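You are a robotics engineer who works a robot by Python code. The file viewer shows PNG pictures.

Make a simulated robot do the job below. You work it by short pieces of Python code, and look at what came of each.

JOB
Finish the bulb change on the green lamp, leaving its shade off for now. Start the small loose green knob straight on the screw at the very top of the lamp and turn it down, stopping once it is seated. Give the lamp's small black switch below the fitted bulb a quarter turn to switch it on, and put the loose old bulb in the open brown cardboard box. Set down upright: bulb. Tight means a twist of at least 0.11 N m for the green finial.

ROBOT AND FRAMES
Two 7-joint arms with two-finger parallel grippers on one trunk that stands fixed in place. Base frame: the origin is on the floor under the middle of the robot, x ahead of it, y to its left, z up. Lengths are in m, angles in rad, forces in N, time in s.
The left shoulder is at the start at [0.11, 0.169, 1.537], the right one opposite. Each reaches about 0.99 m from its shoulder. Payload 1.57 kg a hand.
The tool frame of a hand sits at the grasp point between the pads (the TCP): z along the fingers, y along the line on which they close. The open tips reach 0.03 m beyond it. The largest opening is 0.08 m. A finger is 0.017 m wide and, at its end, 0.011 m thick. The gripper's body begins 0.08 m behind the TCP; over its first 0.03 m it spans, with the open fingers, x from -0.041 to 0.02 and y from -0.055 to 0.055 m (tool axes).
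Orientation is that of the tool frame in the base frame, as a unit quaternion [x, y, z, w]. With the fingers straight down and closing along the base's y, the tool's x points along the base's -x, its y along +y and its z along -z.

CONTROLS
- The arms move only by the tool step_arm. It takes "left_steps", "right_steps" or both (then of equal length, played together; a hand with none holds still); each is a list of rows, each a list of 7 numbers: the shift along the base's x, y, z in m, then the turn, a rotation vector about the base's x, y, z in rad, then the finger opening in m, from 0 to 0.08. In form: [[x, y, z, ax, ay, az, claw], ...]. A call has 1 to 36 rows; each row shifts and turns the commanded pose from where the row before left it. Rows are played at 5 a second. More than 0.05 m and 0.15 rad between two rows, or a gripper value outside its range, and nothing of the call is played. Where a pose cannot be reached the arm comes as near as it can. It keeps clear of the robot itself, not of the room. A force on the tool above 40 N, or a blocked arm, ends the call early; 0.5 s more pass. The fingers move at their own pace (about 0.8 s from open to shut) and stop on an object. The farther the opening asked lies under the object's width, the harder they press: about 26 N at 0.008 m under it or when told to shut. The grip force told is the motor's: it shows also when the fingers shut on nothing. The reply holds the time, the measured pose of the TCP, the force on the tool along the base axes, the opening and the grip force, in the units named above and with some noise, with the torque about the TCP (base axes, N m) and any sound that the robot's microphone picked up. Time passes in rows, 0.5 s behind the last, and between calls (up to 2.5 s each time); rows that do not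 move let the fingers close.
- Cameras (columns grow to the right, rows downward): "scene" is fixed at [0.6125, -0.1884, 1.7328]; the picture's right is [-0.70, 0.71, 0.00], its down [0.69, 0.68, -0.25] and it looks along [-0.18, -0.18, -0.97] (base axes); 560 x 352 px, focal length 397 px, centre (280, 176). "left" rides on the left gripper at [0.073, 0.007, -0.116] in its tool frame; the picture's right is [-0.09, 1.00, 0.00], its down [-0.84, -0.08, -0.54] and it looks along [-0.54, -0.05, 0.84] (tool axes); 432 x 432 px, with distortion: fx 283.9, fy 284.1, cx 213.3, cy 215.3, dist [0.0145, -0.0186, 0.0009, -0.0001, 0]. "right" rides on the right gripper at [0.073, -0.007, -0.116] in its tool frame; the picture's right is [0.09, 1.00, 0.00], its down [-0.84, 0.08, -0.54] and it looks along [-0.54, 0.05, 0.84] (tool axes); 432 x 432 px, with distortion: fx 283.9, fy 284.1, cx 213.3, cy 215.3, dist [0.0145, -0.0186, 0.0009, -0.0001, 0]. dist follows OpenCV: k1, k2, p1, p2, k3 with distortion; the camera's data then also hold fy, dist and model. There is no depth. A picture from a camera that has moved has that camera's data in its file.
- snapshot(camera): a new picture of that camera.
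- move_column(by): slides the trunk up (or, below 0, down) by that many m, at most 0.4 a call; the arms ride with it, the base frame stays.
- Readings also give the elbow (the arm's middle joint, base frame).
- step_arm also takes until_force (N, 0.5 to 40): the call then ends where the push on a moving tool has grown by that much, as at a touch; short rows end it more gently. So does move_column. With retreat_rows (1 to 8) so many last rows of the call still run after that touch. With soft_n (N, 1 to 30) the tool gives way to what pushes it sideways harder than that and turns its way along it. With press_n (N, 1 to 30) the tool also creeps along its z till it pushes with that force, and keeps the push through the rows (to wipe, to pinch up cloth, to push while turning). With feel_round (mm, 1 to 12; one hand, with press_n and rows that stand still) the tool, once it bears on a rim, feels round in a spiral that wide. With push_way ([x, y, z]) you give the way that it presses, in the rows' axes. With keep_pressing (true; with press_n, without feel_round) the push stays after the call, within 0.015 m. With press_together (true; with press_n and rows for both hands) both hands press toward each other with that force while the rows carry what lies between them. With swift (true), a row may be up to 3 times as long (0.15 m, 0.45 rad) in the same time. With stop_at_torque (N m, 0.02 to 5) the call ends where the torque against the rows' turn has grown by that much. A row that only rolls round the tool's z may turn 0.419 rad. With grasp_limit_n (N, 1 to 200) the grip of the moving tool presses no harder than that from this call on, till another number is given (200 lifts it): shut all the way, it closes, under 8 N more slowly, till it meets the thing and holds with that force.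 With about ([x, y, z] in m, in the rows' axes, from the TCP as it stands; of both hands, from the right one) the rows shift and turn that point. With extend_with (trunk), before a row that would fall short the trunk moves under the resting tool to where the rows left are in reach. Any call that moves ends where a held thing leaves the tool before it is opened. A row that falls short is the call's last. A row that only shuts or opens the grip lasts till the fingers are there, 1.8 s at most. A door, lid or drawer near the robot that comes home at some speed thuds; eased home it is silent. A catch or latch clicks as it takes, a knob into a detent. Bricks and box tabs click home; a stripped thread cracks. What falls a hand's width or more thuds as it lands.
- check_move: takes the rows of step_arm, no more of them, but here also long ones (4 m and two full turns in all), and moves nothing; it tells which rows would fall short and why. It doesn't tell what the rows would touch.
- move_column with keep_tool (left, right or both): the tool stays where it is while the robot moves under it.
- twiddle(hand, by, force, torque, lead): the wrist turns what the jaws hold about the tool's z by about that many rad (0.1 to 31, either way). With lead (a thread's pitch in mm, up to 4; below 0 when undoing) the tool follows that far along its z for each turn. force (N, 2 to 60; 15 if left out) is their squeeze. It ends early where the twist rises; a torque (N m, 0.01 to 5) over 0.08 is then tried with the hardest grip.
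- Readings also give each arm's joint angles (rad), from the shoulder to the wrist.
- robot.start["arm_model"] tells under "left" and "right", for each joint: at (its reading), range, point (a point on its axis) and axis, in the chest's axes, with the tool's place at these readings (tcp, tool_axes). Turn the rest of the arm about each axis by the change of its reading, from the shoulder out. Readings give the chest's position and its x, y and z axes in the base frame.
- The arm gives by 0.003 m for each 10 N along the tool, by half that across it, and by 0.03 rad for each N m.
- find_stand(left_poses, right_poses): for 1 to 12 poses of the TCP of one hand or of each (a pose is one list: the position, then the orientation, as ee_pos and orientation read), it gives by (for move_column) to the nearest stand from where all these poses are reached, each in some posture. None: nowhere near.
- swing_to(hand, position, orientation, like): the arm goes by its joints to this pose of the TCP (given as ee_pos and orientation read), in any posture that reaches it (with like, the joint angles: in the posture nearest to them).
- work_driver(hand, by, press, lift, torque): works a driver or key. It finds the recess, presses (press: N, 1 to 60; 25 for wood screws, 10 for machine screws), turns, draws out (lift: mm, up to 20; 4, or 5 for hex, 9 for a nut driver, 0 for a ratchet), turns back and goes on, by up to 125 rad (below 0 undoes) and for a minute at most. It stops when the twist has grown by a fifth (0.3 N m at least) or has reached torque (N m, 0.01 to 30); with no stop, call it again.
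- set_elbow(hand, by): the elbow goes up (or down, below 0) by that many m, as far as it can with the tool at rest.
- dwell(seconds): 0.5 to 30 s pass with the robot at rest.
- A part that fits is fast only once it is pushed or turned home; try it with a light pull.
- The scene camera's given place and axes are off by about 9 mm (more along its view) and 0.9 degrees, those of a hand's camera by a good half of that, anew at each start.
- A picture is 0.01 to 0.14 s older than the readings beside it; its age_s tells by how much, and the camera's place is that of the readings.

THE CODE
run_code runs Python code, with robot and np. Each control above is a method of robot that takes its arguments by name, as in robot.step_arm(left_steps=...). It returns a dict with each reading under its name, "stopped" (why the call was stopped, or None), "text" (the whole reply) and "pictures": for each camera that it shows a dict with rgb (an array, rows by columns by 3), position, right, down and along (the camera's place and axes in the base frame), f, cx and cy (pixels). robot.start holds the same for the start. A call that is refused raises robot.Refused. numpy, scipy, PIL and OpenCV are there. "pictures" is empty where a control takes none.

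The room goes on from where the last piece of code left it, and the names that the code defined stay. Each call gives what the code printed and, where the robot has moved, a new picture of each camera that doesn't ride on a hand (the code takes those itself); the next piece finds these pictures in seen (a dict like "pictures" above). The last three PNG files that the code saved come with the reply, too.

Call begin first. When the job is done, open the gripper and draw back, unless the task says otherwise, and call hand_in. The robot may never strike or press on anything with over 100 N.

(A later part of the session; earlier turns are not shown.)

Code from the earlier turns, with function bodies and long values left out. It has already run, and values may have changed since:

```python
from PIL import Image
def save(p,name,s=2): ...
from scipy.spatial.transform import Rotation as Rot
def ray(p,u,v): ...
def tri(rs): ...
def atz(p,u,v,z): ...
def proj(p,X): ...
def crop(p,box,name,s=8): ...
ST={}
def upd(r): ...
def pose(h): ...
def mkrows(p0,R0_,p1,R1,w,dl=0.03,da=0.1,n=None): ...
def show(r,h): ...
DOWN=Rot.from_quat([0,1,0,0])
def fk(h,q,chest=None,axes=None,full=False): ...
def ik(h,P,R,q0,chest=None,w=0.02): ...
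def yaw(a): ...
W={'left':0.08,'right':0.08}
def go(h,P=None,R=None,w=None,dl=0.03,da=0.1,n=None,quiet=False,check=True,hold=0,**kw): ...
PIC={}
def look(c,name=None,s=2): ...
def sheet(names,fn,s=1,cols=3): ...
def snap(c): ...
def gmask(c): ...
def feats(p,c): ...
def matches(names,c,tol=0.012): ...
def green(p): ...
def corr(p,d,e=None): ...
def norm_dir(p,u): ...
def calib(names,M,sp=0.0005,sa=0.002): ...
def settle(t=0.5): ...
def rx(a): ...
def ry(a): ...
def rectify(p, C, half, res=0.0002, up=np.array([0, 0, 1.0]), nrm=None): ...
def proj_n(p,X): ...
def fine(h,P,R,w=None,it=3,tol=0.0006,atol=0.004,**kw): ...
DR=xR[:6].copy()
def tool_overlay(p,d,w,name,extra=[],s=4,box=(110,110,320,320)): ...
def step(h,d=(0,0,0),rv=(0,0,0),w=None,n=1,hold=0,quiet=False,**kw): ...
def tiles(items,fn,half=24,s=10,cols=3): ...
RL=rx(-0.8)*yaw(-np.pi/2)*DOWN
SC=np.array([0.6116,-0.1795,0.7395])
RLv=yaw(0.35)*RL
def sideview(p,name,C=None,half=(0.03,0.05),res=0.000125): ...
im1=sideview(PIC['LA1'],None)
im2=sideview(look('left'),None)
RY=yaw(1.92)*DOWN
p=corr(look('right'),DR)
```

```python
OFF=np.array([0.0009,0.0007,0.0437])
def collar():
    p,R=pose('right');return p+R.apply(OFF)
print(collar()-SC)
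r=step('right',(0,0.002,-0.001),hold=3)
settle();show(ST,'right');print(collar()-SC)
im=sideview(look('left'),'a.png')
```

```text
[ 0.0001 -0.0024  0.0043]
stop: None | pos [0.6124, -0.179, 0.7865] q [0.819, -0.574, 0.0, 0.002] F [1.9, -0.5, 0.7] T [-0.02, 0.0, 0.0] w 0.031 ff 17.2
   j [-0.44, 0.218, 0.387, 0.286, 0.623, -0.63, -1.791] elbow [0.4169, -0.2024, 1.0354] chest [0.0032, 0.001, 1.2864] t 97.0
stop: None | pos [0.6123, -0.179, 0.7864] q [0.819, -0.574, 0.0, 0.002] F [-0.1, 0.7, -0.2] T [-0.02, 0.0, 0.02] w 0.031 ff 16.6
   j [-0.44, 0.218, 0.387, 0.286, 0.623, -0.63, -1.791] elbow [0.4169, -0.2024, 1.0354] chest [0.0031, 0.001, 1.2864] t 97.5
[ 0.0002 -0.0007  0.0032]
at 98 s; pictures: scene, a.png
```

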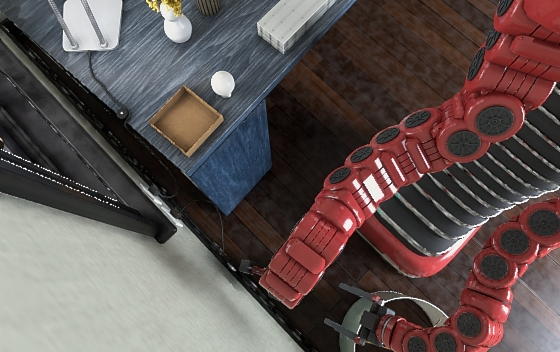

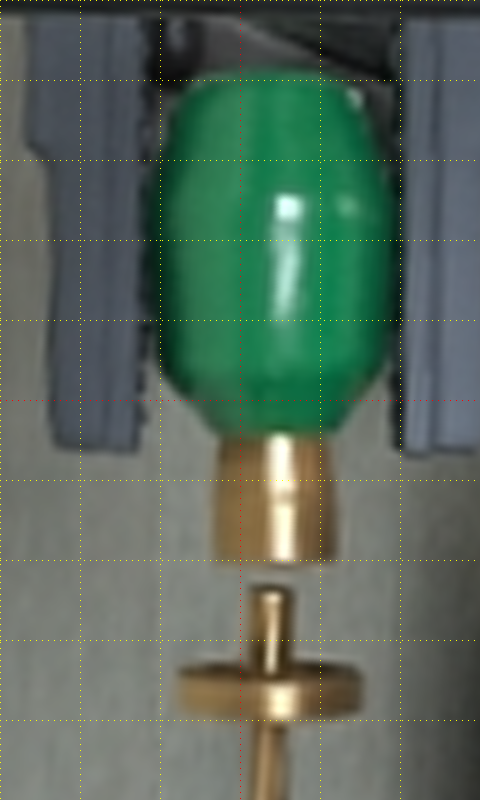

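```python
r=step('right',(0.0001,0.0005,-0.002),n=2,hold=2,until_force=2.5)
r=step('right',(0,0,-0.008),n=16,until_force=2.0)
print(r['text'])
settle(1.0);show(ST,'right');print(collar()-SC)
im=sideview(look('left'),'a.png')
```

```text
stop: None | pos [0.6136, -0.1795, 0.7846] q [0.819, -0.574, 0.0, 0.002] F [-0.1, -0.4, -0.4] T [0.03, -0.01, 0.01] w 0.031 ff 16.5
   j [-0.442, 0.218, 0.386, 0.283, 0.618, -0.628, -1.798] elbow [0.4187, -0.202, 1.0354] chest [0.0031, 0.001, 1.2864] t 98.7
stop: stopped in row 6 (right hand): the force on the tool changed by as much as was asked; the commanded pose now lies on the row's line, as far along as the tool got | pos [0.6122, -0.1789, 0.784] q [0.819, -0.574, 0.0, 0.001] F [0.5, 0.7, 1.4] T [0.0, -0.05, 0.02] w 0.031 ff 16.3
   j [-0.442, 0.218, 0.386, 0.283, 0.618, -0.627, -1.796] elbow [0.4165, -0.2019, 1.0307] chest [0.0031, 0.0012, 1.2864] t 100.4
clock: 100.4
left_ee_pos: [0.5583, -0.0352, 0.7345]
left_orientation: [0.529, 0.754, -0.223, 0.319]
left_ft_force: [-0.9, 0.6, 0.1]
left_torque: [0.02, -0.01, -0.01]
left_grip_width: 0.0802
left_finger_force: 0.0
left_joint angles: [0.693, 0.007, -0.517, 0.312, -0.25, -0.506, -1.726]
left_elbow: [0.3136, 0.087, 0.9654]
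right_ee_pos: [0.6122, -0.1789, 0.784]
right_orientation: [0.819, -0.574, 0.0, 0.001]
right_ft_force: [0.5, 0.7, 1.4]
right_torque: [0.0, -0.05, 0.02]
right_grip_width: 0.031
right_finger_force: 16.3
right_joint angles: [-0.442, 0.218, 0.386, 0.283, 0.618, -0.627, -1.796]
right_elbow: [0.4165, -0.2019, 1.0307]
right joints allow a turn about the tool's z of: [5.236, -1.047]
trunk travel left (down, up): [-0.686, 0.204]
chest position: [0.0031, 0.0012, 1.2864]
chest axes: [[1.0, 0.0001, -0.0026], [-0.0001, 1.0, 0.0001], [0.0026, -0.0001, 1.0]]
stopped in row 6 (right hand): the force on the tool changed by as much as was asked; the commanded pose now lies on the row's line, as far along as the tool got
stop: None | pos [0.6122, -0.179, 0.784] q [0.819, -0.574, 0.0, 0.001] F [0.3, 1.3, 0.5] T [0.06, -0.01, 0.02] w 0.031 ff 16.9
   j [-0.442, 0.218, 0.386, 0.283, 0.618, -0.627, -1.796] elbow [0.4165, -0.2019, 1.0307] chest [0.0031, 0.0012, 1.2864] t 101.4
[ 0.0002 -0.0007  0.0008]
at 101 s; pictures: scene, a.png
```

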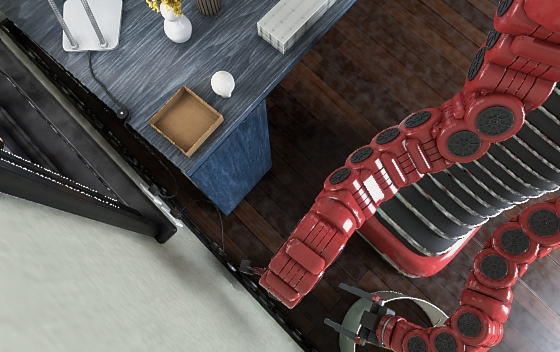

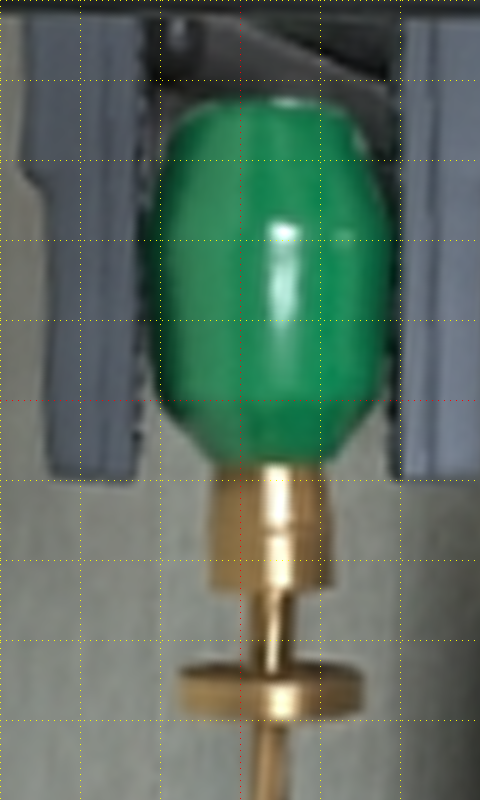

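```python
r=step('right',n=8,press_n=3)
print(r['text'][-400:])
settle(1.0);show(ST,'right');print(collar()-SC)
im=sideview(look('left'),'a.png')
p=corr(look('right'),DR)
tiles([(p,proj(p,SC-[0,0,0.0117])),(p,proj(p,collar()))],'b.png',half=36,s=9,cols=2)
```

```text
stop: None | pos [0.6121, -0.179, 0.784] q [0.818, -0.575, 0.001, 0.0] F [2.3, -0.1, 3.4] T [0.06, -0.07, 0.0] w 0.031 ff 17.0
   j [-0.44, 0.216, 0.384, 0.283, 0.62, -0.627, -1.794] elbow [0.4165, -0.2019, 1.0307] chest [0.0031, 0.0012, 1.2864] t 103.2
-0.07, 0.0]
right_grip_width: 0.031
right_finger_force: 17.0
right_joint angles: [-0.44, 0.216, 0.384, 0.283, 0.62, -0.627, -1.794]
right_elbow: [0.4165, -0.2019, 1.0307]
right joints allow a turn about the tool's z of: [5.236, -1.047]
trunk travel left (down, up): [-0.686, 0.204]
chest position: [0.0031, 0.0012, 1.2864]
chest axes: [[1.0, 0.0, -0.0027], [0.0, 1.0, 0.0002], [0.0027, -0.0002, 1.0]]
stop: None | pos [0.612, -0.179, 0.784] q [0.818, -0.575, 0.001, 0.0] F [0.8, 0.7, 3.2] T [0.04, -0.07, 0.01] w 0.031 ff 16.5
   j [-0.44, 0.216, 0.384, 0.283, 0.618, -0.627, -1.794] elbow [0.4165, -0.2019, 1.0307] chest [0.0029, 0.0012, 1.2864] t 104.2
[ 0.0001 -0.0006  0.0008]
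at 104 s; pictures: scene, a.png, b.png
```

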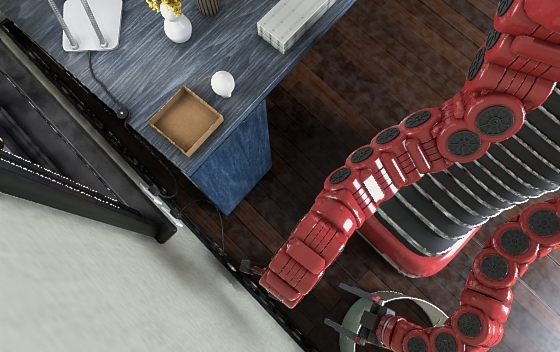

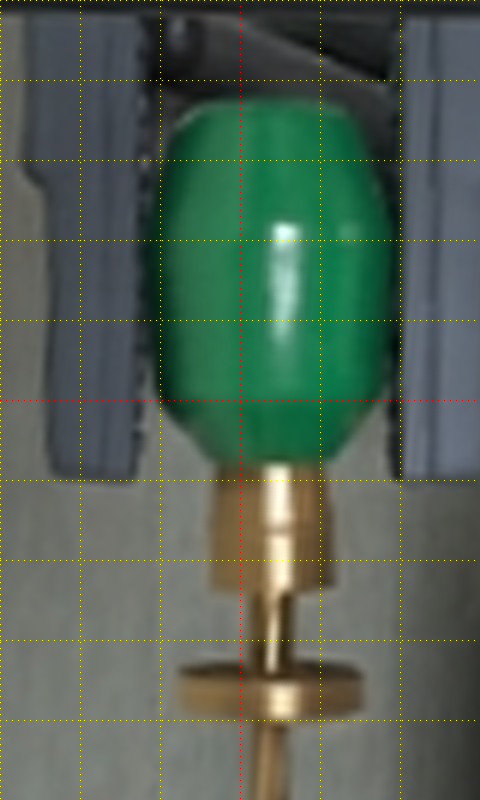

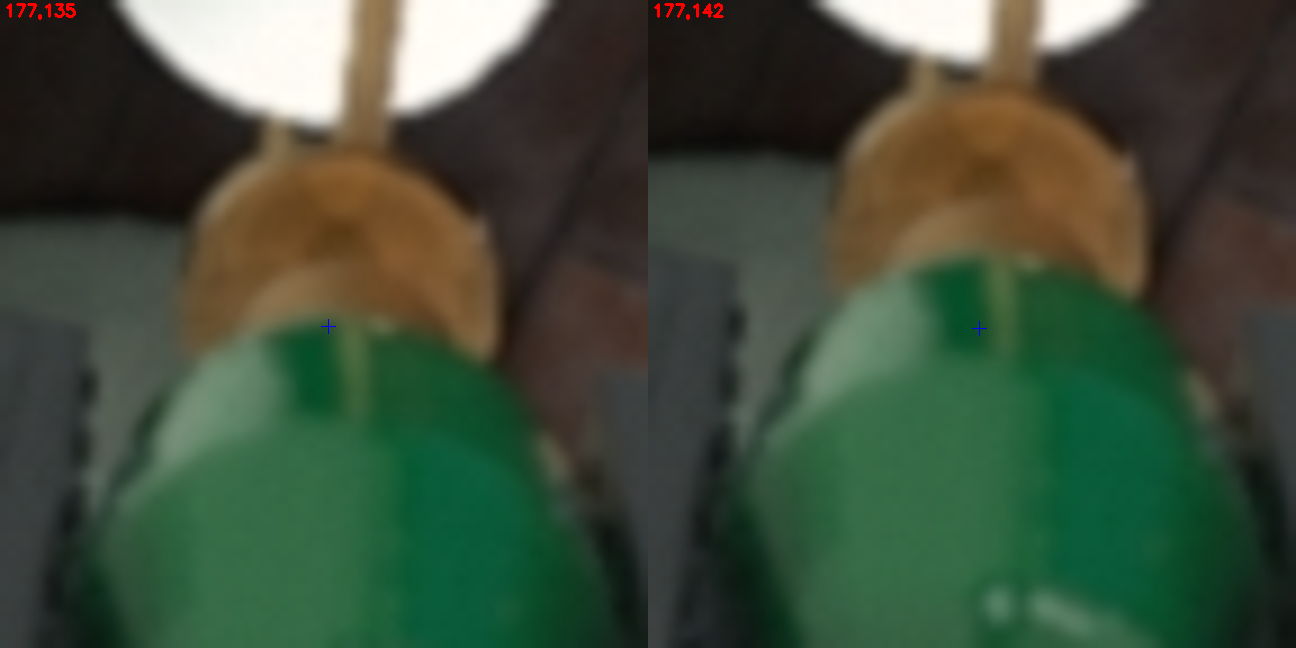

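```python
ab=pose('right')[1].apply([0.0009,0.0005,0])
r=step('right',rv=(0,0,-1.57),n=16,press_n=3,about=list(map(float,ab)),stop_at_torque=0.1)
settle(1.0);show(ST,'right');print(collar()-SC)
im=sideview(look('left'),'a.png')
p=corr(look('right'),DR)
tiles([(p,proj(p,SC-[0,0,0.0117])),(p,proj(p,collar()))],'b.png',half=36,s=9,cols=2)
```

```text
stop: None | pos [0.6134, -0.1785, 0.7803] q [-0.173, 0.985, -0.002, 0.0] F [-2.5, 3.3, 1.5] T [-0.03, -0.03, 0.03] w 0.031 ff 16.0
   j [-0.44, 0.22, 0.377, 0.278, 0.597, -0.621, -0.234] elbow [0.4155, -0.2013, 1.0322] chest [0.0024, -0.0001, 1.2861] t 107.9
stop: None | pos [0.6134, -0.1785, 0.7803] q [-0.172, 0.985, -0.002, 0.0] F [-2.7, 1.6, 2.8] T [-0.02, 0.01, 0.0] w 0.031 ff 16.3
   j [-0.44, 0.22, 0.377, 0.278, 0.597, -0.621, -0.232] elbow [0.4155, -0.2013, 1.0322] chest [0.0024, 0.0, 1.2861] t 108.9
[ 0.0007  0.0012 -0.0029]
at 109 s; pictures: scene, a.png, b.png
```

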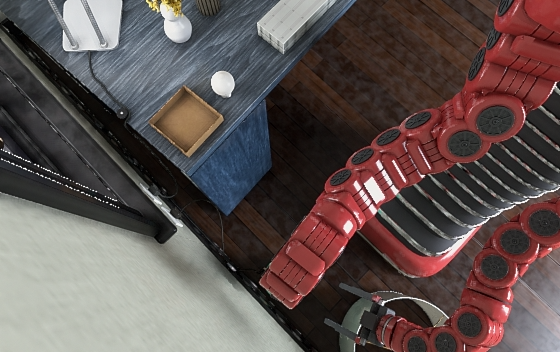

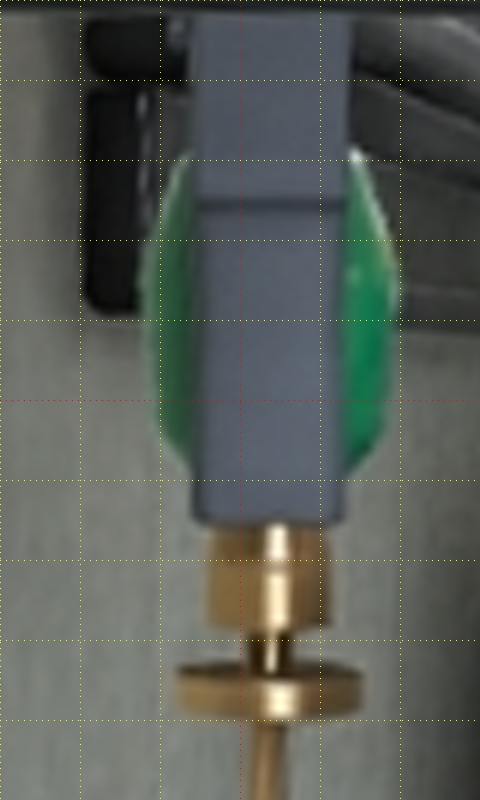

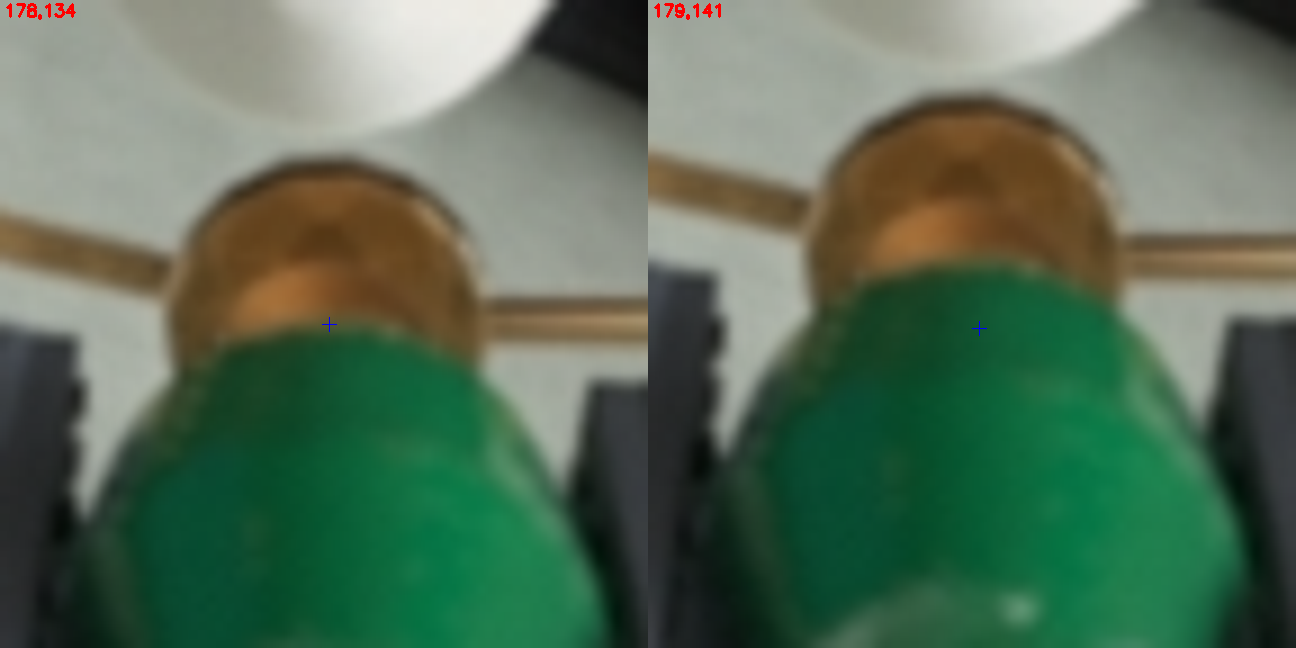

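```python
r=step('right',(-0.0004,0.0002,0),hold=2)
r=step('right',rv=(0,0,-1.5),n=15,press_n=2.5,stop_at_torque=0.1)
settle(1.0);show(ST,'right');print(collar()-SC)
im1=sideview(look('left'),None)
if not r['stopped'] and np.linalg.norm(ST['right_ft_force'][:2])<5:
    r=step('right',rv=(0,0,-1.5),n=15,press_n=2.5,stop_at_torque=0.1)
    settle(1.0);show(ST,'right');print(collar()-SC)
im2=sideview(look('left'),None)
Image.fromarray(np.hstack([im1,im2])).save('a.png')
```

```text
stop: None | pos [0.6133, -0.1786, 0.7803] q [-0.172, 0.985, -0.002, 0.0] F [-2.0, 3.1, 4.1] T [0.01, 0.01, 0.02] w 0.031 ff 16.7
   j [-0.44, 0.218, 0.377, 0.278, 0.599, -0.621, -0.232] elbow [0.4147, -0.2023, 1.0279] chest [0.0023, 0.0002, 1.2862] t 109.6
stop: None | pos [0.6135, -0.1787, 0.7792] q [0.547, 0.837, -0.003, -0.001] F [1.9, 1.2, 0.8] T [0.0, -0.03, 0.08] w 0.031 ff 16.7
   j [-0.426, 0.218, 0.37, 0.281, 0.59, -0.625, 1.271] elbow [0.4176, -0.2012, 1.027] chest [0.0037, 0.0002, 1.2859] t 113.1
stop: None | pos [0.6135, -0.1787, 0.7792] q [0.547, 0.837, -0.003, -0.001] F [1.9, 0.5, 1.2] T [0.04, -0.04, 0.0] w 0.031 ff 16.8
   j [-0.426, 0.218, 0.37, 0.281, 0.59, -0.625, 1.271] elbow [0.4176, -0.2012, 1.027] chest [0.0038, 0.0002, 1.2859] t 114.1
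[ 0.002   0.0017 -0.004 ]
stop: None | pos [0.6122, -0.1804, 0.7793] q [0.971, 0.239, -0.003, -0.004] F [-1.8, 1.2, 1.4] T [-0.06, -0.08, 0.01] w 0.031 ff 16.6
   j [-0.408, 0.22, 0.36, 0.283, 0.581, -0.627, 2.77] elbow [0.4156, -0.2029, 1.0269] chest [0.0021, -0.0004, 1.2854] t 117.7
stop: None | pos [0.6122, -0.1804, 0.7793] q [0.971, 0.238, -0.003, -0.004] F [-2.9, 0.5, 0.5] T [-0.01, -0.03, -0.01] w 0.031 ff 16.8
   j [-0.408, 0.22, 0.36, 0.283, 0.581, -0.627, 2.77] elbow [0.4156, -0.2029, 1.0269] chest [0.0021, -0.0004, 1.2854] t 118.7
[ 0.0014 -0.0008 -0.0039]
at 119 s; pictures: scene, a.png
```

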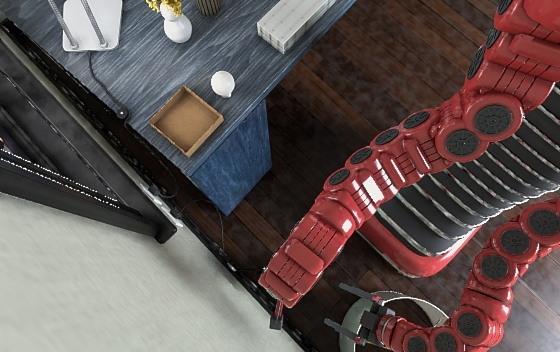

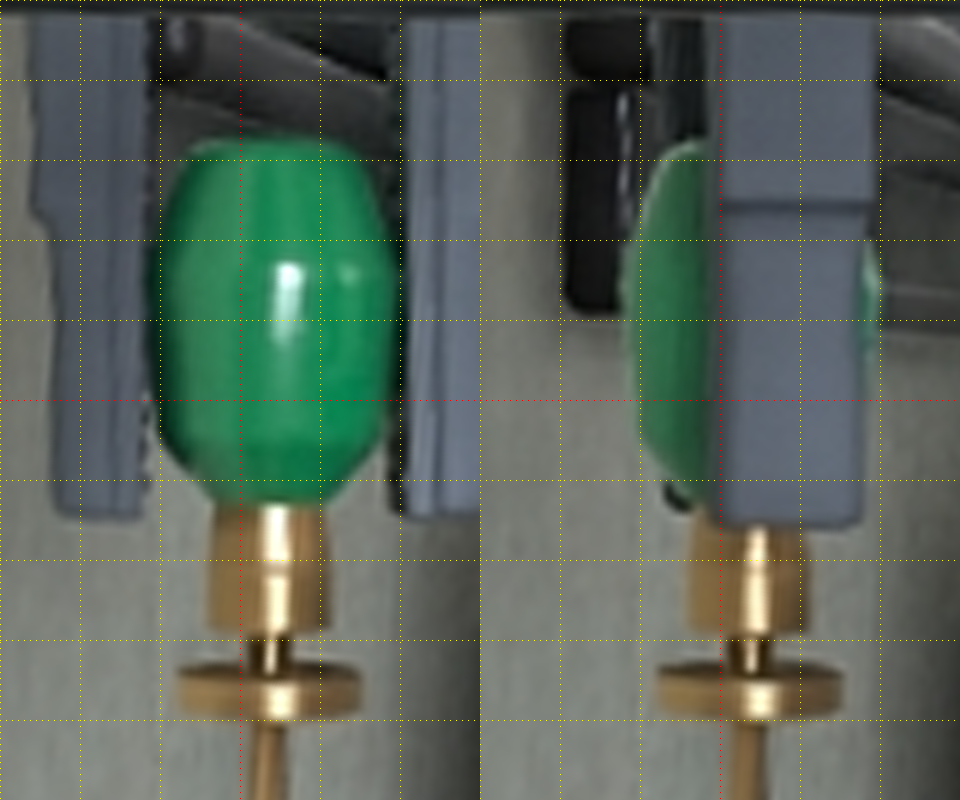

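```python
r=upd(robot.twiddle(hand='right',by=12,force=12,torque=0.15,lead=0.94))
print(r['text'])
settle(0.5);W['right']=ST['right_grip_width']
im=sideview(look('left'),'a.png')
```

```text
clock: 152.1
left_ee_pos: [0.5583, -0.0354, 0.7346]
left_orientation: [0.529, 0.754, -0.222, 0.32]
left_ft_force: [0.5, -0.1, -0.1]
left_mean force: [-0.18, -0.05, -0.25]
left_torque: [0.01, 0.01, 0.01]
left_grip_width: 0.0802
left_finger_force: 0.1
left_joint angles: [0.693, 0.007, -0.517, 0.312, -0.25, -0.506, -1.726]
left_elbow: [0.3138, 0.0858, 0.9675]
right_ee_pos: [0.6121, -0.1783, 0.7777]
right_orientation: [0.291, 0.957, 0.003, 0.003]
right_ft_force: [-0.1, -0.1, 0.4]
right_mean force: [-0.02, -0.36, 0.18]
right_torque: [-0.01, 0.01, 0.01]
right_grip_width: 0.0483
right_finger_force: 0.0
right_joint angles: [-0.206, 0.22, 0.204, 0.323, 0.351, -0.654, 0.679]
right_elbow: [0.4148, -0.1939, 1.0139]
trunk travel left (down, up): [-0.686, 0.204]
chest position: [0.0026, -0.0007, 1.2854]
chest axes: [[1.0, 0.0, -0.0026], [0.0, 1.0, 0.0003], [0.0026, -0.0003, 1.0]]
fingers rolled: 5.166
strokes: 4
stopped: the twist at the wrist rose to the torque asked for
at 153 s; pictures: scene, a.png
```

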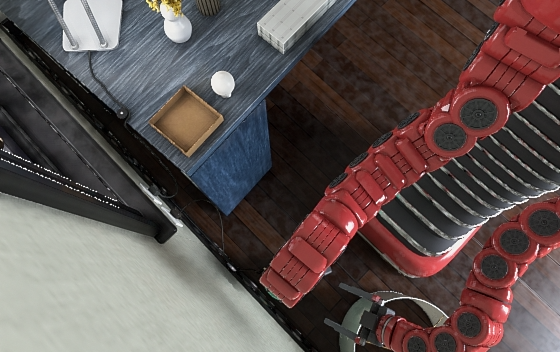

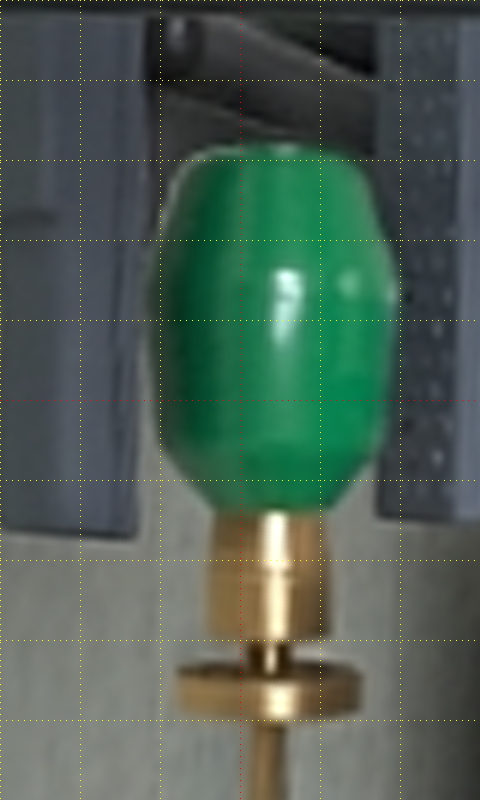

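```python
def avg(h,n=5):
    F=[];T=[]
    for i in range(n):
        r=settle(0.5);F.append(r[h+'_ft_force']);T.append(r[h+'_torque'])
    return np.mean(F,0),np.mean(T,0)
def yaw_of(h):
    x=pose(h)[1].apply([-1,0,0]);return np.arctan2(x[1],x[0])
F0,T0=avg('right',6);print('free',F0,T0,yaw_of('right'))
r=step('right',w=0.0,hold=3,grasp_limit_n=24)
F,T=avg('right',4);print('gripped',F,T,yaw_of('right'))
for i in range(12):
    r=step('right',rv=(0,0,-0.01),hold=2,quiet=True,stop_at_torque=0.14)
    F,T=avg('right',4);print(i,r['stopped'],F,T,round(yaw_of('right'),4),ST['right_joint angles'][6])
    if T[2]-T0[2]>0.115 or r['stopped']: break
im=sideview(look('left'),'a.png')
```

```text
free [-0.1167 -0.1167 -0.0667] [ 0.0017  0.     -0.0033] -0.5947991206697569
stop: None | pos [0.6116, -0.1786, 0.7771] q [0.291, 0.957, 0.003, 0.002] F [-2.1, 0.5, 1.3] T [0.07, -0.03, 0.01] w 0.031 ff 25.6
   j [-0.204, 0.22, 0.204, 0.321, 0.353, -0.654, 0.677] elbow [0.414, -0.1956, 1.0115] chest [0.0021, -0.0006, 1.2854] t 156.8
gripped [-2.825  0.225  0.975] [ 0.0225 -0.0125  0.0025] -0.5928795169124579
0 stopped in row 3 (right hand): the torque grew by the amount asked; the commanded pose is now the measured one [ 0.    -1.725  0.275] [ 0.0075  0.     -0.01  ] -0.5948 0.682
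at 162 s; pictures: scene, a.png
```

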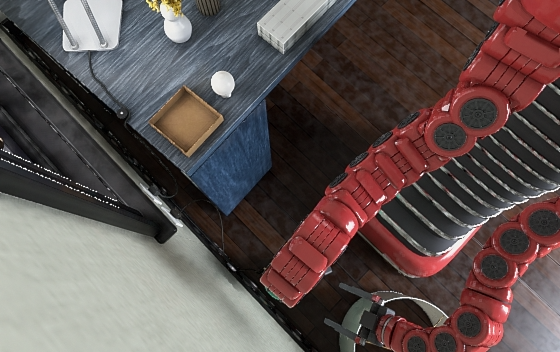

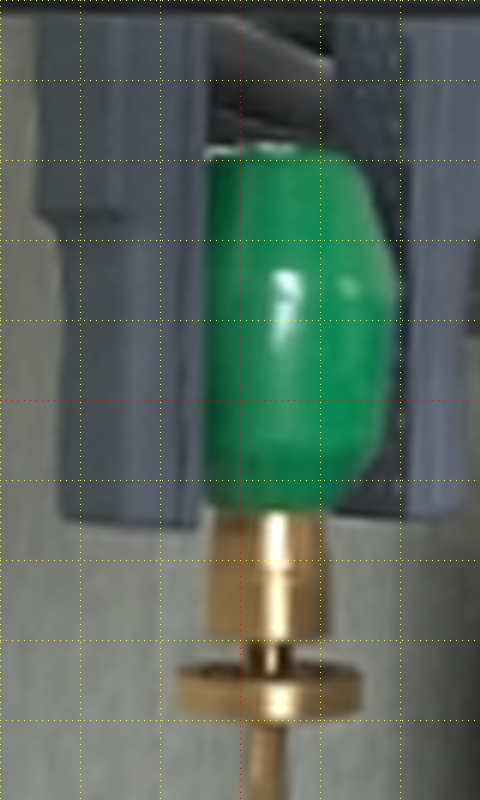

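```python
z0=pose('right')[0][2]
r=step('right',(0,0,0.003),n=12,until_force=3)
F,T=avg('right',2);print(F,T,pose('right')[0][2]-z0)
im1=sideview(look('left'),None)
r=step('right',w=0.06,hold=3)
r=step('right',(0,0,0.08),n=8,hold=1)
settle()
im2=sideview(look('left','LA2'),None)
Image.fromarray(np.hstack([im1,im2])).save('a.png')
```

```text
stop: stopped in row 4 (right hand): the force on the tool changed by as much as was asked; the commanded pose now lies on the row's line, as far along as the tool got | pos [0.6114, -0.1786, 0.7771] q [0.293, 0.956, 0.002, 0.002] F [1.8, -0.7, 0.1] T [0.02, -0.04, 0.0] w 0.031 ff 26.0
   j [-0.202, 0.218, 0.204, 0.326, 0.353, -0.656, 0.684] elbow [0.4155, -0.1985, 1.01] chest [0.0042, 0.0008, 1.287] t 163.0
[1.8  0.35 0.2 ] [ 0.05  -0.015 -0.01 ] 0.0
stop: None | pos [0.6106, -0.179, 0.7787] q [0.293, 0.956, 0.002, 0.002] F [1.0, -0.3, 0.0] T [-0.01, 0.01, -0.04] w 0.0602 ff 0.1
   j [-0.202, 0.218, 0.204, 0.326, 0.353, -0.656, 0.684] elbow [0.4155, -0.1985, 1.01] chest [0.0037, 0.0008, 1.287] t 165.4
stop: None | pos [0.6108, -0.1796, 0.858] q [0.293, 0.956, 0.002, 0.002] F [-0.1, -0.7, -0.7] T [0.0, 0.0, -0.02] w 0.0602 ff 0.0
   j [-0.449, 0.232, 0.466, 0.326, 0.791, -0.695, 0.798] elbow [0.421, -0.2193, 1.0733] chest [0.0024, -0.0009, 1.2861] t 167.5
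at 168 s; pictures: scene, LA2.png, a.png
```

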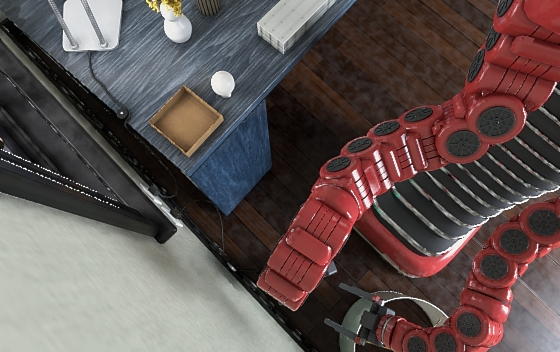

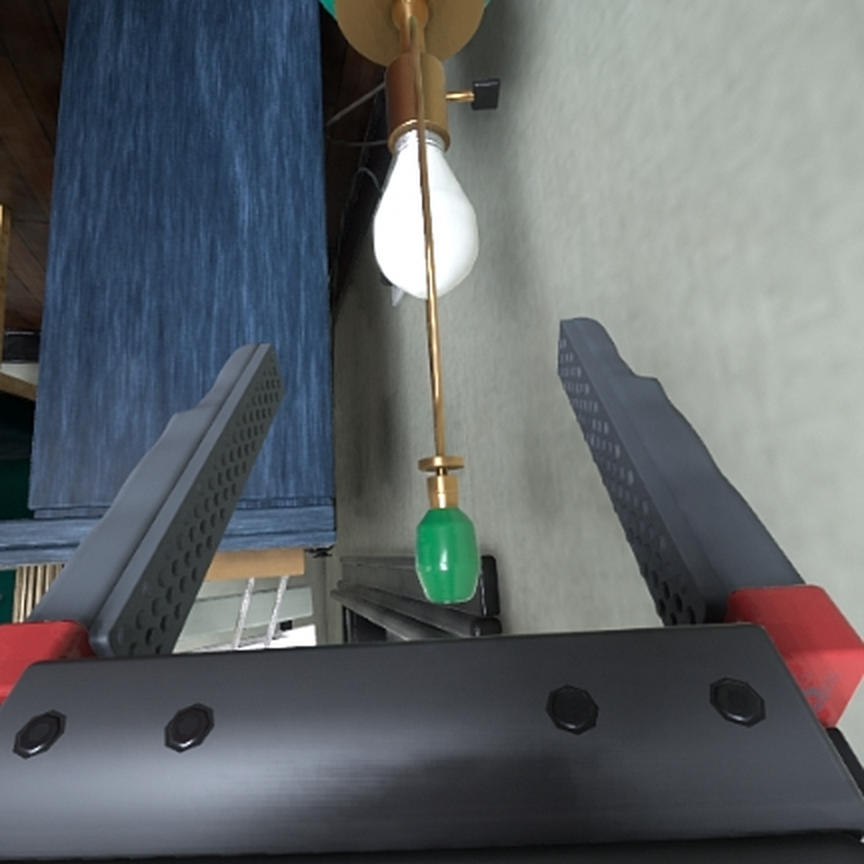

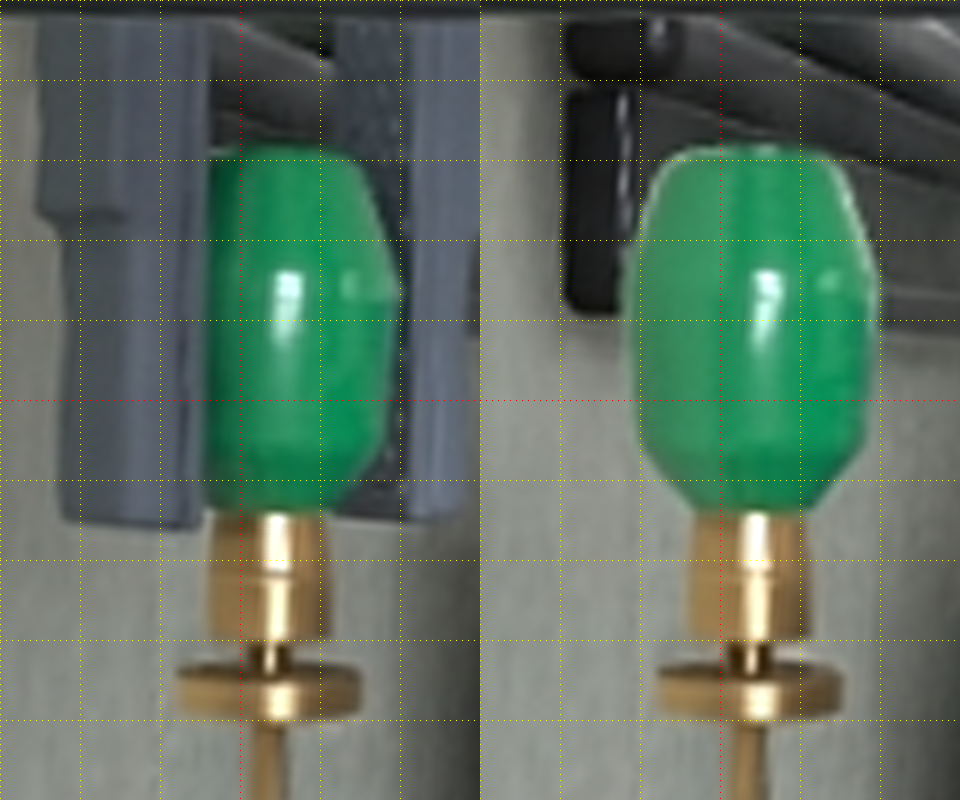

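```python
r=go('right',[0.56,-0.36,0.85],yaw(0.6)*DOWN,w=0.08,hold=1)
AX=np.array([0.6116,-0.1795,0])
def swframe(psi): 
    return np.array([np.cos(psi),np.sin(psi),0]),np.array([-np.sin(psi),np.cos(psi),0]),np.array([0,0,1.])
def swpose(theta,phi=0.0,back=0.018,camside=-1,C=None,psi=None):
    C=SWC if C is None else C; a,t,z=swframe(PSI if psi is None else psi)
    u=np.cos(theta)*t+np.sin(theta)*z
    b=np.sin(phi)*a+np.cos(phi)*u
    x=camside*(np.cos(phi)*a-np.sin(phi)*u); zt=-b; y=np.cross(zt,x)
    return C+back*b,Rot.from_matrix(np.array([x,y,zt]).T)
SWC=np.array([0.652,-0.165,0.503]);PSI=0.35
for cs in(-1,1):
    ps=[list(map(float,np.r_[P,R.as_quat()])) for P,R in[swpose(np.radians(th),0.1,camside=cs) for th in(-20,0,25,50)]]
    print(cs,robot.find_stand(left_poses=ps)['text'])
    for ch in(1.25,1.15,1.05,0.95,0.85):
        q=ST['left_joint angles'];out=[]
        for th in(50,25,0,-20):
            P,R=swpose(np.radians(th),0.1,camside=cs)
            q,e1,e2=ik('left',P,R,q,chest=[0.003,0,ch]);out.append((th,round(e1,3),round(e2,3),np.round(q,2)))
        print(ch,out)
```

```text
stop: None | pos [0.5623, -0.3594, 0.8494] q [-0.297, 0.955, 0.004, 0.003] F [0.2, -0.3, 0.1] T [-0.02, 0.01, 0.02] w 0.0798 ff 0.0
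   j [-0.161, 0.204, 0.548, 0.314, 0.948, -0.672, -0.745] elbow [0.3658, -0.3302, 1.0776] chest [0.0034, -0.0015, 1.286] t 170.8
-1 by: -0.6
1.25 [(50, np.float64(0.114), 0.252, array([-0.3 ,  0.23, -0.01,  0.11,  0.57, -0.24,  0.34])), (25, np.float64(0.13), 0.378, array([-0.34,  0.21,  0.07, -0.08,  2.14, -0.26, -1.27])), (0, np.float64(0.154), 0.563, array([-0.33,  0.19,  0.08, -0.08,  2.27, -0.34, -1.34])), (-20, np.float64(0.178), 0.746, array([-0.33,  0.17,  0.07, -0.08,  2.36, -0.4 , -1.36]))]
1.15 [(50, np.float64(0.052), 0.151, array([-0.27,  0.27,  0.  ,  0.1 ,  0.68, -0.29,  0.28])), (25, np.float64(0.071), 0.233, array([-0.28,  0.24,  0.09, -0.02,  1.72, -0.29, -0.81])), (0, np.float64(0.097), 0.404, array([-0.28,  0.21,  0.08, -0.06,  2.12, -0.38, -1.19])), (-20, np.float64(0.124), 0.575, array([-0.29,  0.19,  0.08, -0.07,  2.28, -0.44, -1.27]))]
1.05 [(50, np.float64(0.007), 0.026, array([-0.25,  0.32,  0.01,  0.09,  0.71, -0.37,  0.3 ])), (25, np.float64(0.021), 0.084, array([-0.21,  0.28,  0.07,  0.02,  1.48, -0.34, -0.52])), (0, np.float64(0.05), 0.231, array([-0.23,  0.24,  0.09, -0.05,  1.99, -0.42, -1.04])), (-20, np.float64(0.078), 0.391, array([-0.26,  0.21,  0.08, -0.07,  2.21, -0.49, -1.18]))]
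0.95 [(50, np.float64(0.0), 0.0, array([ 0.2 ,  0.3 , -0.34,  0.21,  0.2 , -0.5 ,  0.63])), (25, np.float64(0.0), 0.0, array([ 0.23,  0.25, -0.22,  0.19,  0.8 , -0.42,  0.16])), (0, np.float64(0.012), 0.06, array([-0.18,  0.27,  0.08, -0.03,  1.89, -0.47, -0.88])), (-20, np.float64(0.039), 0.207, array([-0.23,  0.24,  0.08, -0.06,  2.15, -0.53, -1.08]))]
0.85 [(50, np.float64(0.0), 0.0, array([ 0.31,  0.32, -0.47,  0.26,  0.08, -0.59,  0.77])), (25, np.float64(0.0), 0.0, array([ 0.43,  0.22, -0.43,  0.28,  0.41, -0.52,  0.43])), (0, np.float64(0.0), 0.001, array([ 0.3 ,  0.23, -0.21,  0.16,  1.29, -0.43, -0.19])), (-20, np.float64(0.007), 0.036, array([-0.2 ,  0.28,  0.07, -0.05,  2.11, -0.56, -0.96]))]
1 by: -0.6
1.25 [(50, np.float64(0.114), 0.252, array([-0.3 ,  0.23, -0.01,  0.11,  0.57, -0.24, -2.8 ])), (25, np.float64(0.126), 0.449, array([-0.2 ,  0.2 , -0.02,  0.13,  0.82, -0.24, -3.  ])), (0, np.float64(0.146), 0.753, array([-0.16,  0.17, -0.02,  0.17,  0.94, -0.24, -3.  ])), (-20, np.float64(0.167), 1.01, array([-0.14,  0.15, -0.02,  0.19,  1.05, -0.25, -3.  ]))]
1.15 [(50, np.float64(0.052), 0.151, array([-0.27,  0.27,  0.  ,  0.1 ,  0.68, -0.29, -2.86])), (25, np.float64(0.067), 0.319, array([-0.15,  0.21, -0.02,  0.15,  0.9 , -0.29, -3.  ])), (0, np.float64(0.094), 0.604, array([-0.11,  0.17, -0.02,  0.19,  1.05, -0.3 , -3.  ])), (-20, np.float64(0.119), 0.851, array([-0.08,  0.15, -0.02,  0.21,  1.17, -0.3 , -3.  ]))]
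1.05 [(50, np.float64(0.007), 0.026, array([-0.24,  0.32,  0.01,  0.1 ,  0.71, -0.37, -2.83])), (25, np.float64(0.025), 0.152, array([-0.09,  0.23, -0.02,  0.18,  1.  , -0.36, -3.  ])), (0, np.float64(0.058), 0.426, array([-0.06,  0.18, -0.02,  0.22,  1.18, -0.35, -3.  ])), (-20, np.float64(0.084), 0.672, array([-0.03,  0.15, -0.03,  0.24,  1.3 , -0.34, -3.  ]))]
0.95 [(50, np.float64(0.0), 0.0, array([ 0.19,  0.29, -0.34,  0.22,  0.2 , -0.51, -2.51])), (25, np.float64(0.0), 0.0, array([ 0.23,  0.24, -0.22,  0.19,  0.8 , -0.42, -2.98])), (0, np.float64(0.03), 0.241, array([-0.01,  0.19, -0.03,  0.25,  1.3 , -0.4 , -3.  ])), (-20, np.float64(0.057), 0.486, array([ 0.02,  0.16, -0.04,  0.26,  1.42, -0.38, -3.  ]))]
0.85 [(50, np.float64(0.0), 0.0, array([ 0.32,  0.32, -0.48,  0.25,  0.08, -0.58, -2.37])), (25, np.float64(0.0), 0.0, array([ 0.44,  0.22, -0.44,  0.28,  0.4 , -0.52, -2.72])), (0, np.float64(0.008), 0.062, array([ 0.03,  0.22, -0.04,  0.25,  1.42, -0.43, -3.  ])), (-20, np.float64(0.035), 0.303, array([ 0.05,  0.18, -0.06,  0.27,  1.53, -0.4 , -3.  ]))]
at 171 s; pictures: scene
```

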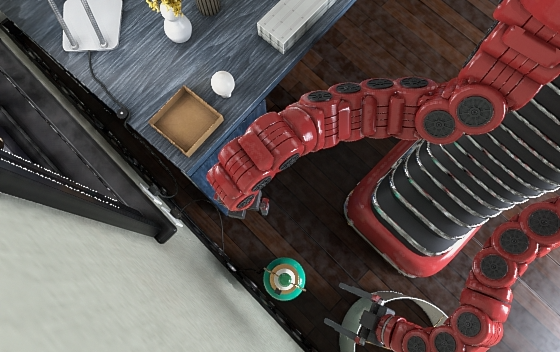

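```python
c4=corr(PIC['RD4'],DR)
print('hub',tri([ray(PIC['L1'],659/2,55/2),ray(c4,(1107-604.8)/1.4,(880-604.8)/1.4)]))
def lookpose(h,cam,tgt,up=(0,0,-1.),roll=0):
    # tool pose whose camera stands at cam and looks at tgt; 'up' is the way the tool's x leans
    s=1 if h=='left' else -1
    al=np.array([-0.54,-0.05*s,0.84]);al/=np.linalg.norm(al)
    f=np.array(tgt,float)-cam;f/=np.linalg.norm(f)
    Rr,_=Rot.align_vectors([f,np.array(up,float)],[al,[1,0,0]],weights=[1e4,1])
    return np.array(cam)-Rr.apply([0.073,0.007*s,-0.116]),Rr
r=go('right',[0.50,-0.38,0.83],yaw(0.6)*DOWN,hold=1)
r=go('left',[0.52,0.0,0.76],RLv,hold=1);settle();PIC['LB0']=look('left')
for cam in([0.37,-0.06,0.80],[0.36,-0.12,0.82],[0.34,-0.08,0.78]):
    P,R=lookpose('left',np.array(cam),[0.6116,-0.1795,0.72]);print(P,R.apply([0,0,1]))
    print(robot.check_move(left_steps=mkrows(*pose('left'),P,R,0.08))['text'])
```

```text
hub (array([0.4877, 0.3   , 0.2675]), [0.001, 0.001])
stop: None | pos [0.4996, -0.3805, 0.8313] q [-0.292, 0.956, -0.004, -0.001] F [1.0, -0.7, 0.7] T [0.0, -0.02, -0.02] w 0.0798 ff 0.1
   j [0.089, 0.145, 0.543, 0.405, 1.098, -0.675, -0.642] elbow [0.3047, -0.369, 1.0568] chest [0.0031, -0.0016, 1.286] t 172.3
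stop: None | pos [0.5196, 0.001, 0.7587] q [0.53, 0.753, -0.222, 0.321] F [-0.4, -0.3, 0.0] T [-0.04, 0.0, -0.02] w 0.0802 ff 0.1
   j [0.56, -0.03, -0.532, 0.429, -0.288, -0.599, -1.829] elbow [0.2875, 0.0755, 0.9756] chest [0.0031, -0.0015, 1.286] t 173.3
[ 0.4875 -0.1182  0.7597] [ 0.6108 -0.2358 -0.7558]
every row is in reach
[ 0.4841 -0.1494  0.7693] [ 0.587  -0.0778 -0.8058]
every row is in reach
[ 0.4659 -0.1262  0.7508] [ 0.6901 -0.1895 -0.6985]
every row is in reach
at 174 s; pictures: scene
```

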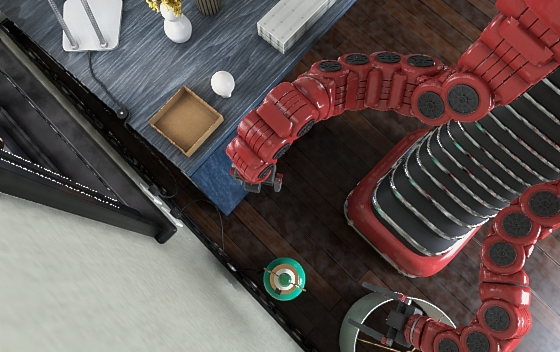

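```python
P,R=lookpose('left',np.array([0.37,-0.02,0.80]),[0.6116,-0.1795,0.70]);r=go('left',P,R,hold=1);settle();PIC['LB1']=look('left')
P,R=lookpose('left',np.array([0.35,-0.15,0.78]),[0.6116,-0.1795,0.71]);r=go('left',P,R,hold=1);settle();look('left','LB2')
sideview(PIC['LB2'],'a.png');
```

```text
stop: None | pos [0.4774, -0.09, 0.7525] q [0.263, 0.908, -0.07, 0.319] F [-0.4, 0.3, 0.2] T [-0.03, -0.01, -0.02] w 0.0802 ff 0.1
   j [-0.25, -0.066, -0.586, 0.475, -0.724, -0.319, -0.763] elbow [0.1503, -0.0181, 0.9847] chest [0.0023, -0.0017, 1.2851] t 175.8
stop: None | pos [0.4837, -0.1645, 0.7462] q [0.041, 0.929, 0.01, 0.367] F [-0.2, -0.4, -0.5] T [0.03, 0.0, -0.01] w 0.0802 ff 0.1
   j [-0.435, 0.04, -0.464, 0.318, -1.461, -0.314, 0.78] elbow [0.1542, -0.0484, 0.9607] chest [0.0015, -0.0006, 1.2873] t 177.9
at 178 s; pictures: scene, LB2.png, a.png
```

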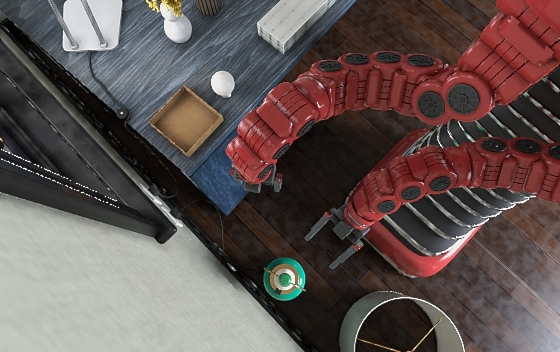

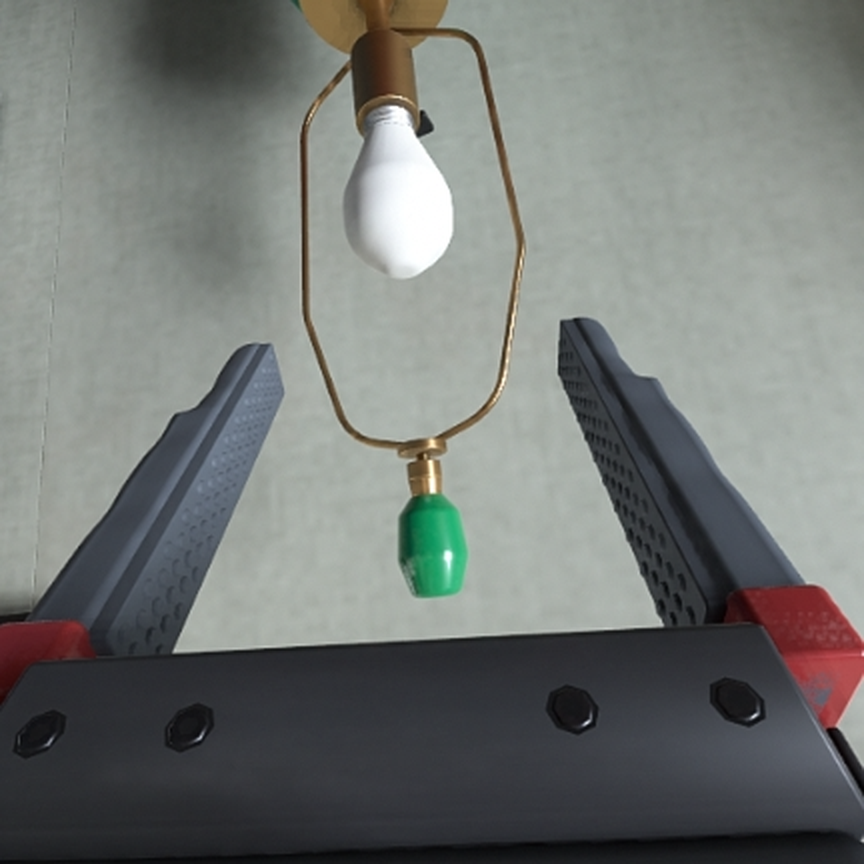

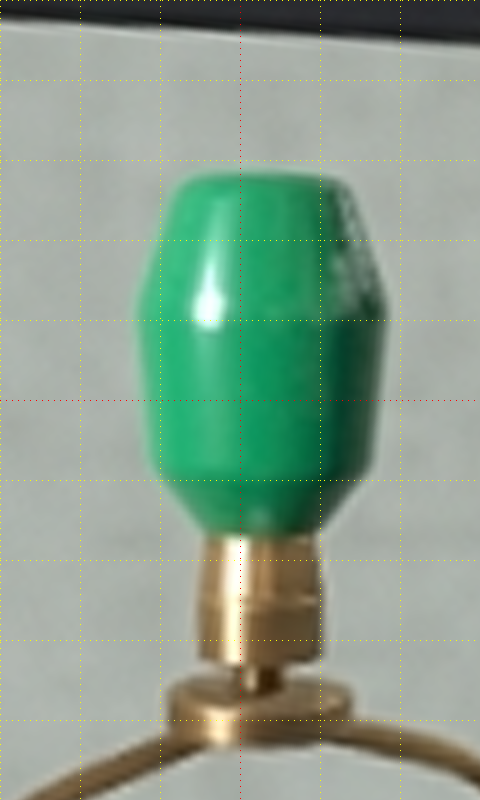

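```python
r=go('left',[0.48,-0.06,0.76],yaw(0.9)*RL)
r=go('left',[0.55,0.02,0.76],yaw(0.2)*RL,hold=1)
r=upd(robot.move_column(by=-0.15,until_force=8));show(r,'left');show(r,'right')
settle();look('left','LC0');look('right','RF0');
```

```text
stop: None | pos [0.4773, -0.0623, 0.7597] q [0.302, 0.871, -0.128, 0.366] F [-0.8, 0.4, -0.2] T [0.01, -0.02, 0.02] w 0.0802 ff 0.1
   j [-0.318, -0.084, -0.269, 0.532, -0.052, -0.386, -0.681] elbow [0.144, 0.072, 0.9175] chest [0.0027, -0.0021, 1.2853] t 180.4
stop: None | pos [0.5509, 0.0199, 0.7616] q [0.583, 0.712, -0.248, 0.302] F [0.4, -0.6, -0.4] T [0.0, 0.05, -0.01] w 0.0802 ff 0.2
   j [0.19, 0.098, -0.03, 0.38, 0.757, -0.576, -1.388] elbow [0.3186, 0.196, 0.9257] chest [0.0032, -0.0017, 1.2853] t 182.7
stop: None | pos [0.5501, 0.0213, 0.6121] q [0.584, 0.712, -0.248, 0.302] F [-0.1, 0.1, 0.7] T [-0.02, -0.01, 0.01] w 0.0802 ff 0.0
   j [0.197, 0.098, -0.037, 0.377, 0.745, -0.576, -1.401] elbow [0.3163, 0.1962, 0.7774] chest [0.0022, -0.0007, 1.1368] t 192.7
stop: None | pos [0.5002, -0.38, 0.6821] q [-0.292, 0.956, -0.004, -0.001] F [0.4, 0.3, 0.4] T [-0.01, 0.04, 0.0] w 0.0798 ff 0.0
   j [0.087, 0.145, 0.545, 0.403, 1.1, -0.674, -0.642] elbow [0.3005, -0.3689, 0.9077] chest [0.0022, -0.0007, 1.1368] t 192.7
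at 193 s; pictures: scene, LC0.png, RF0.png
```

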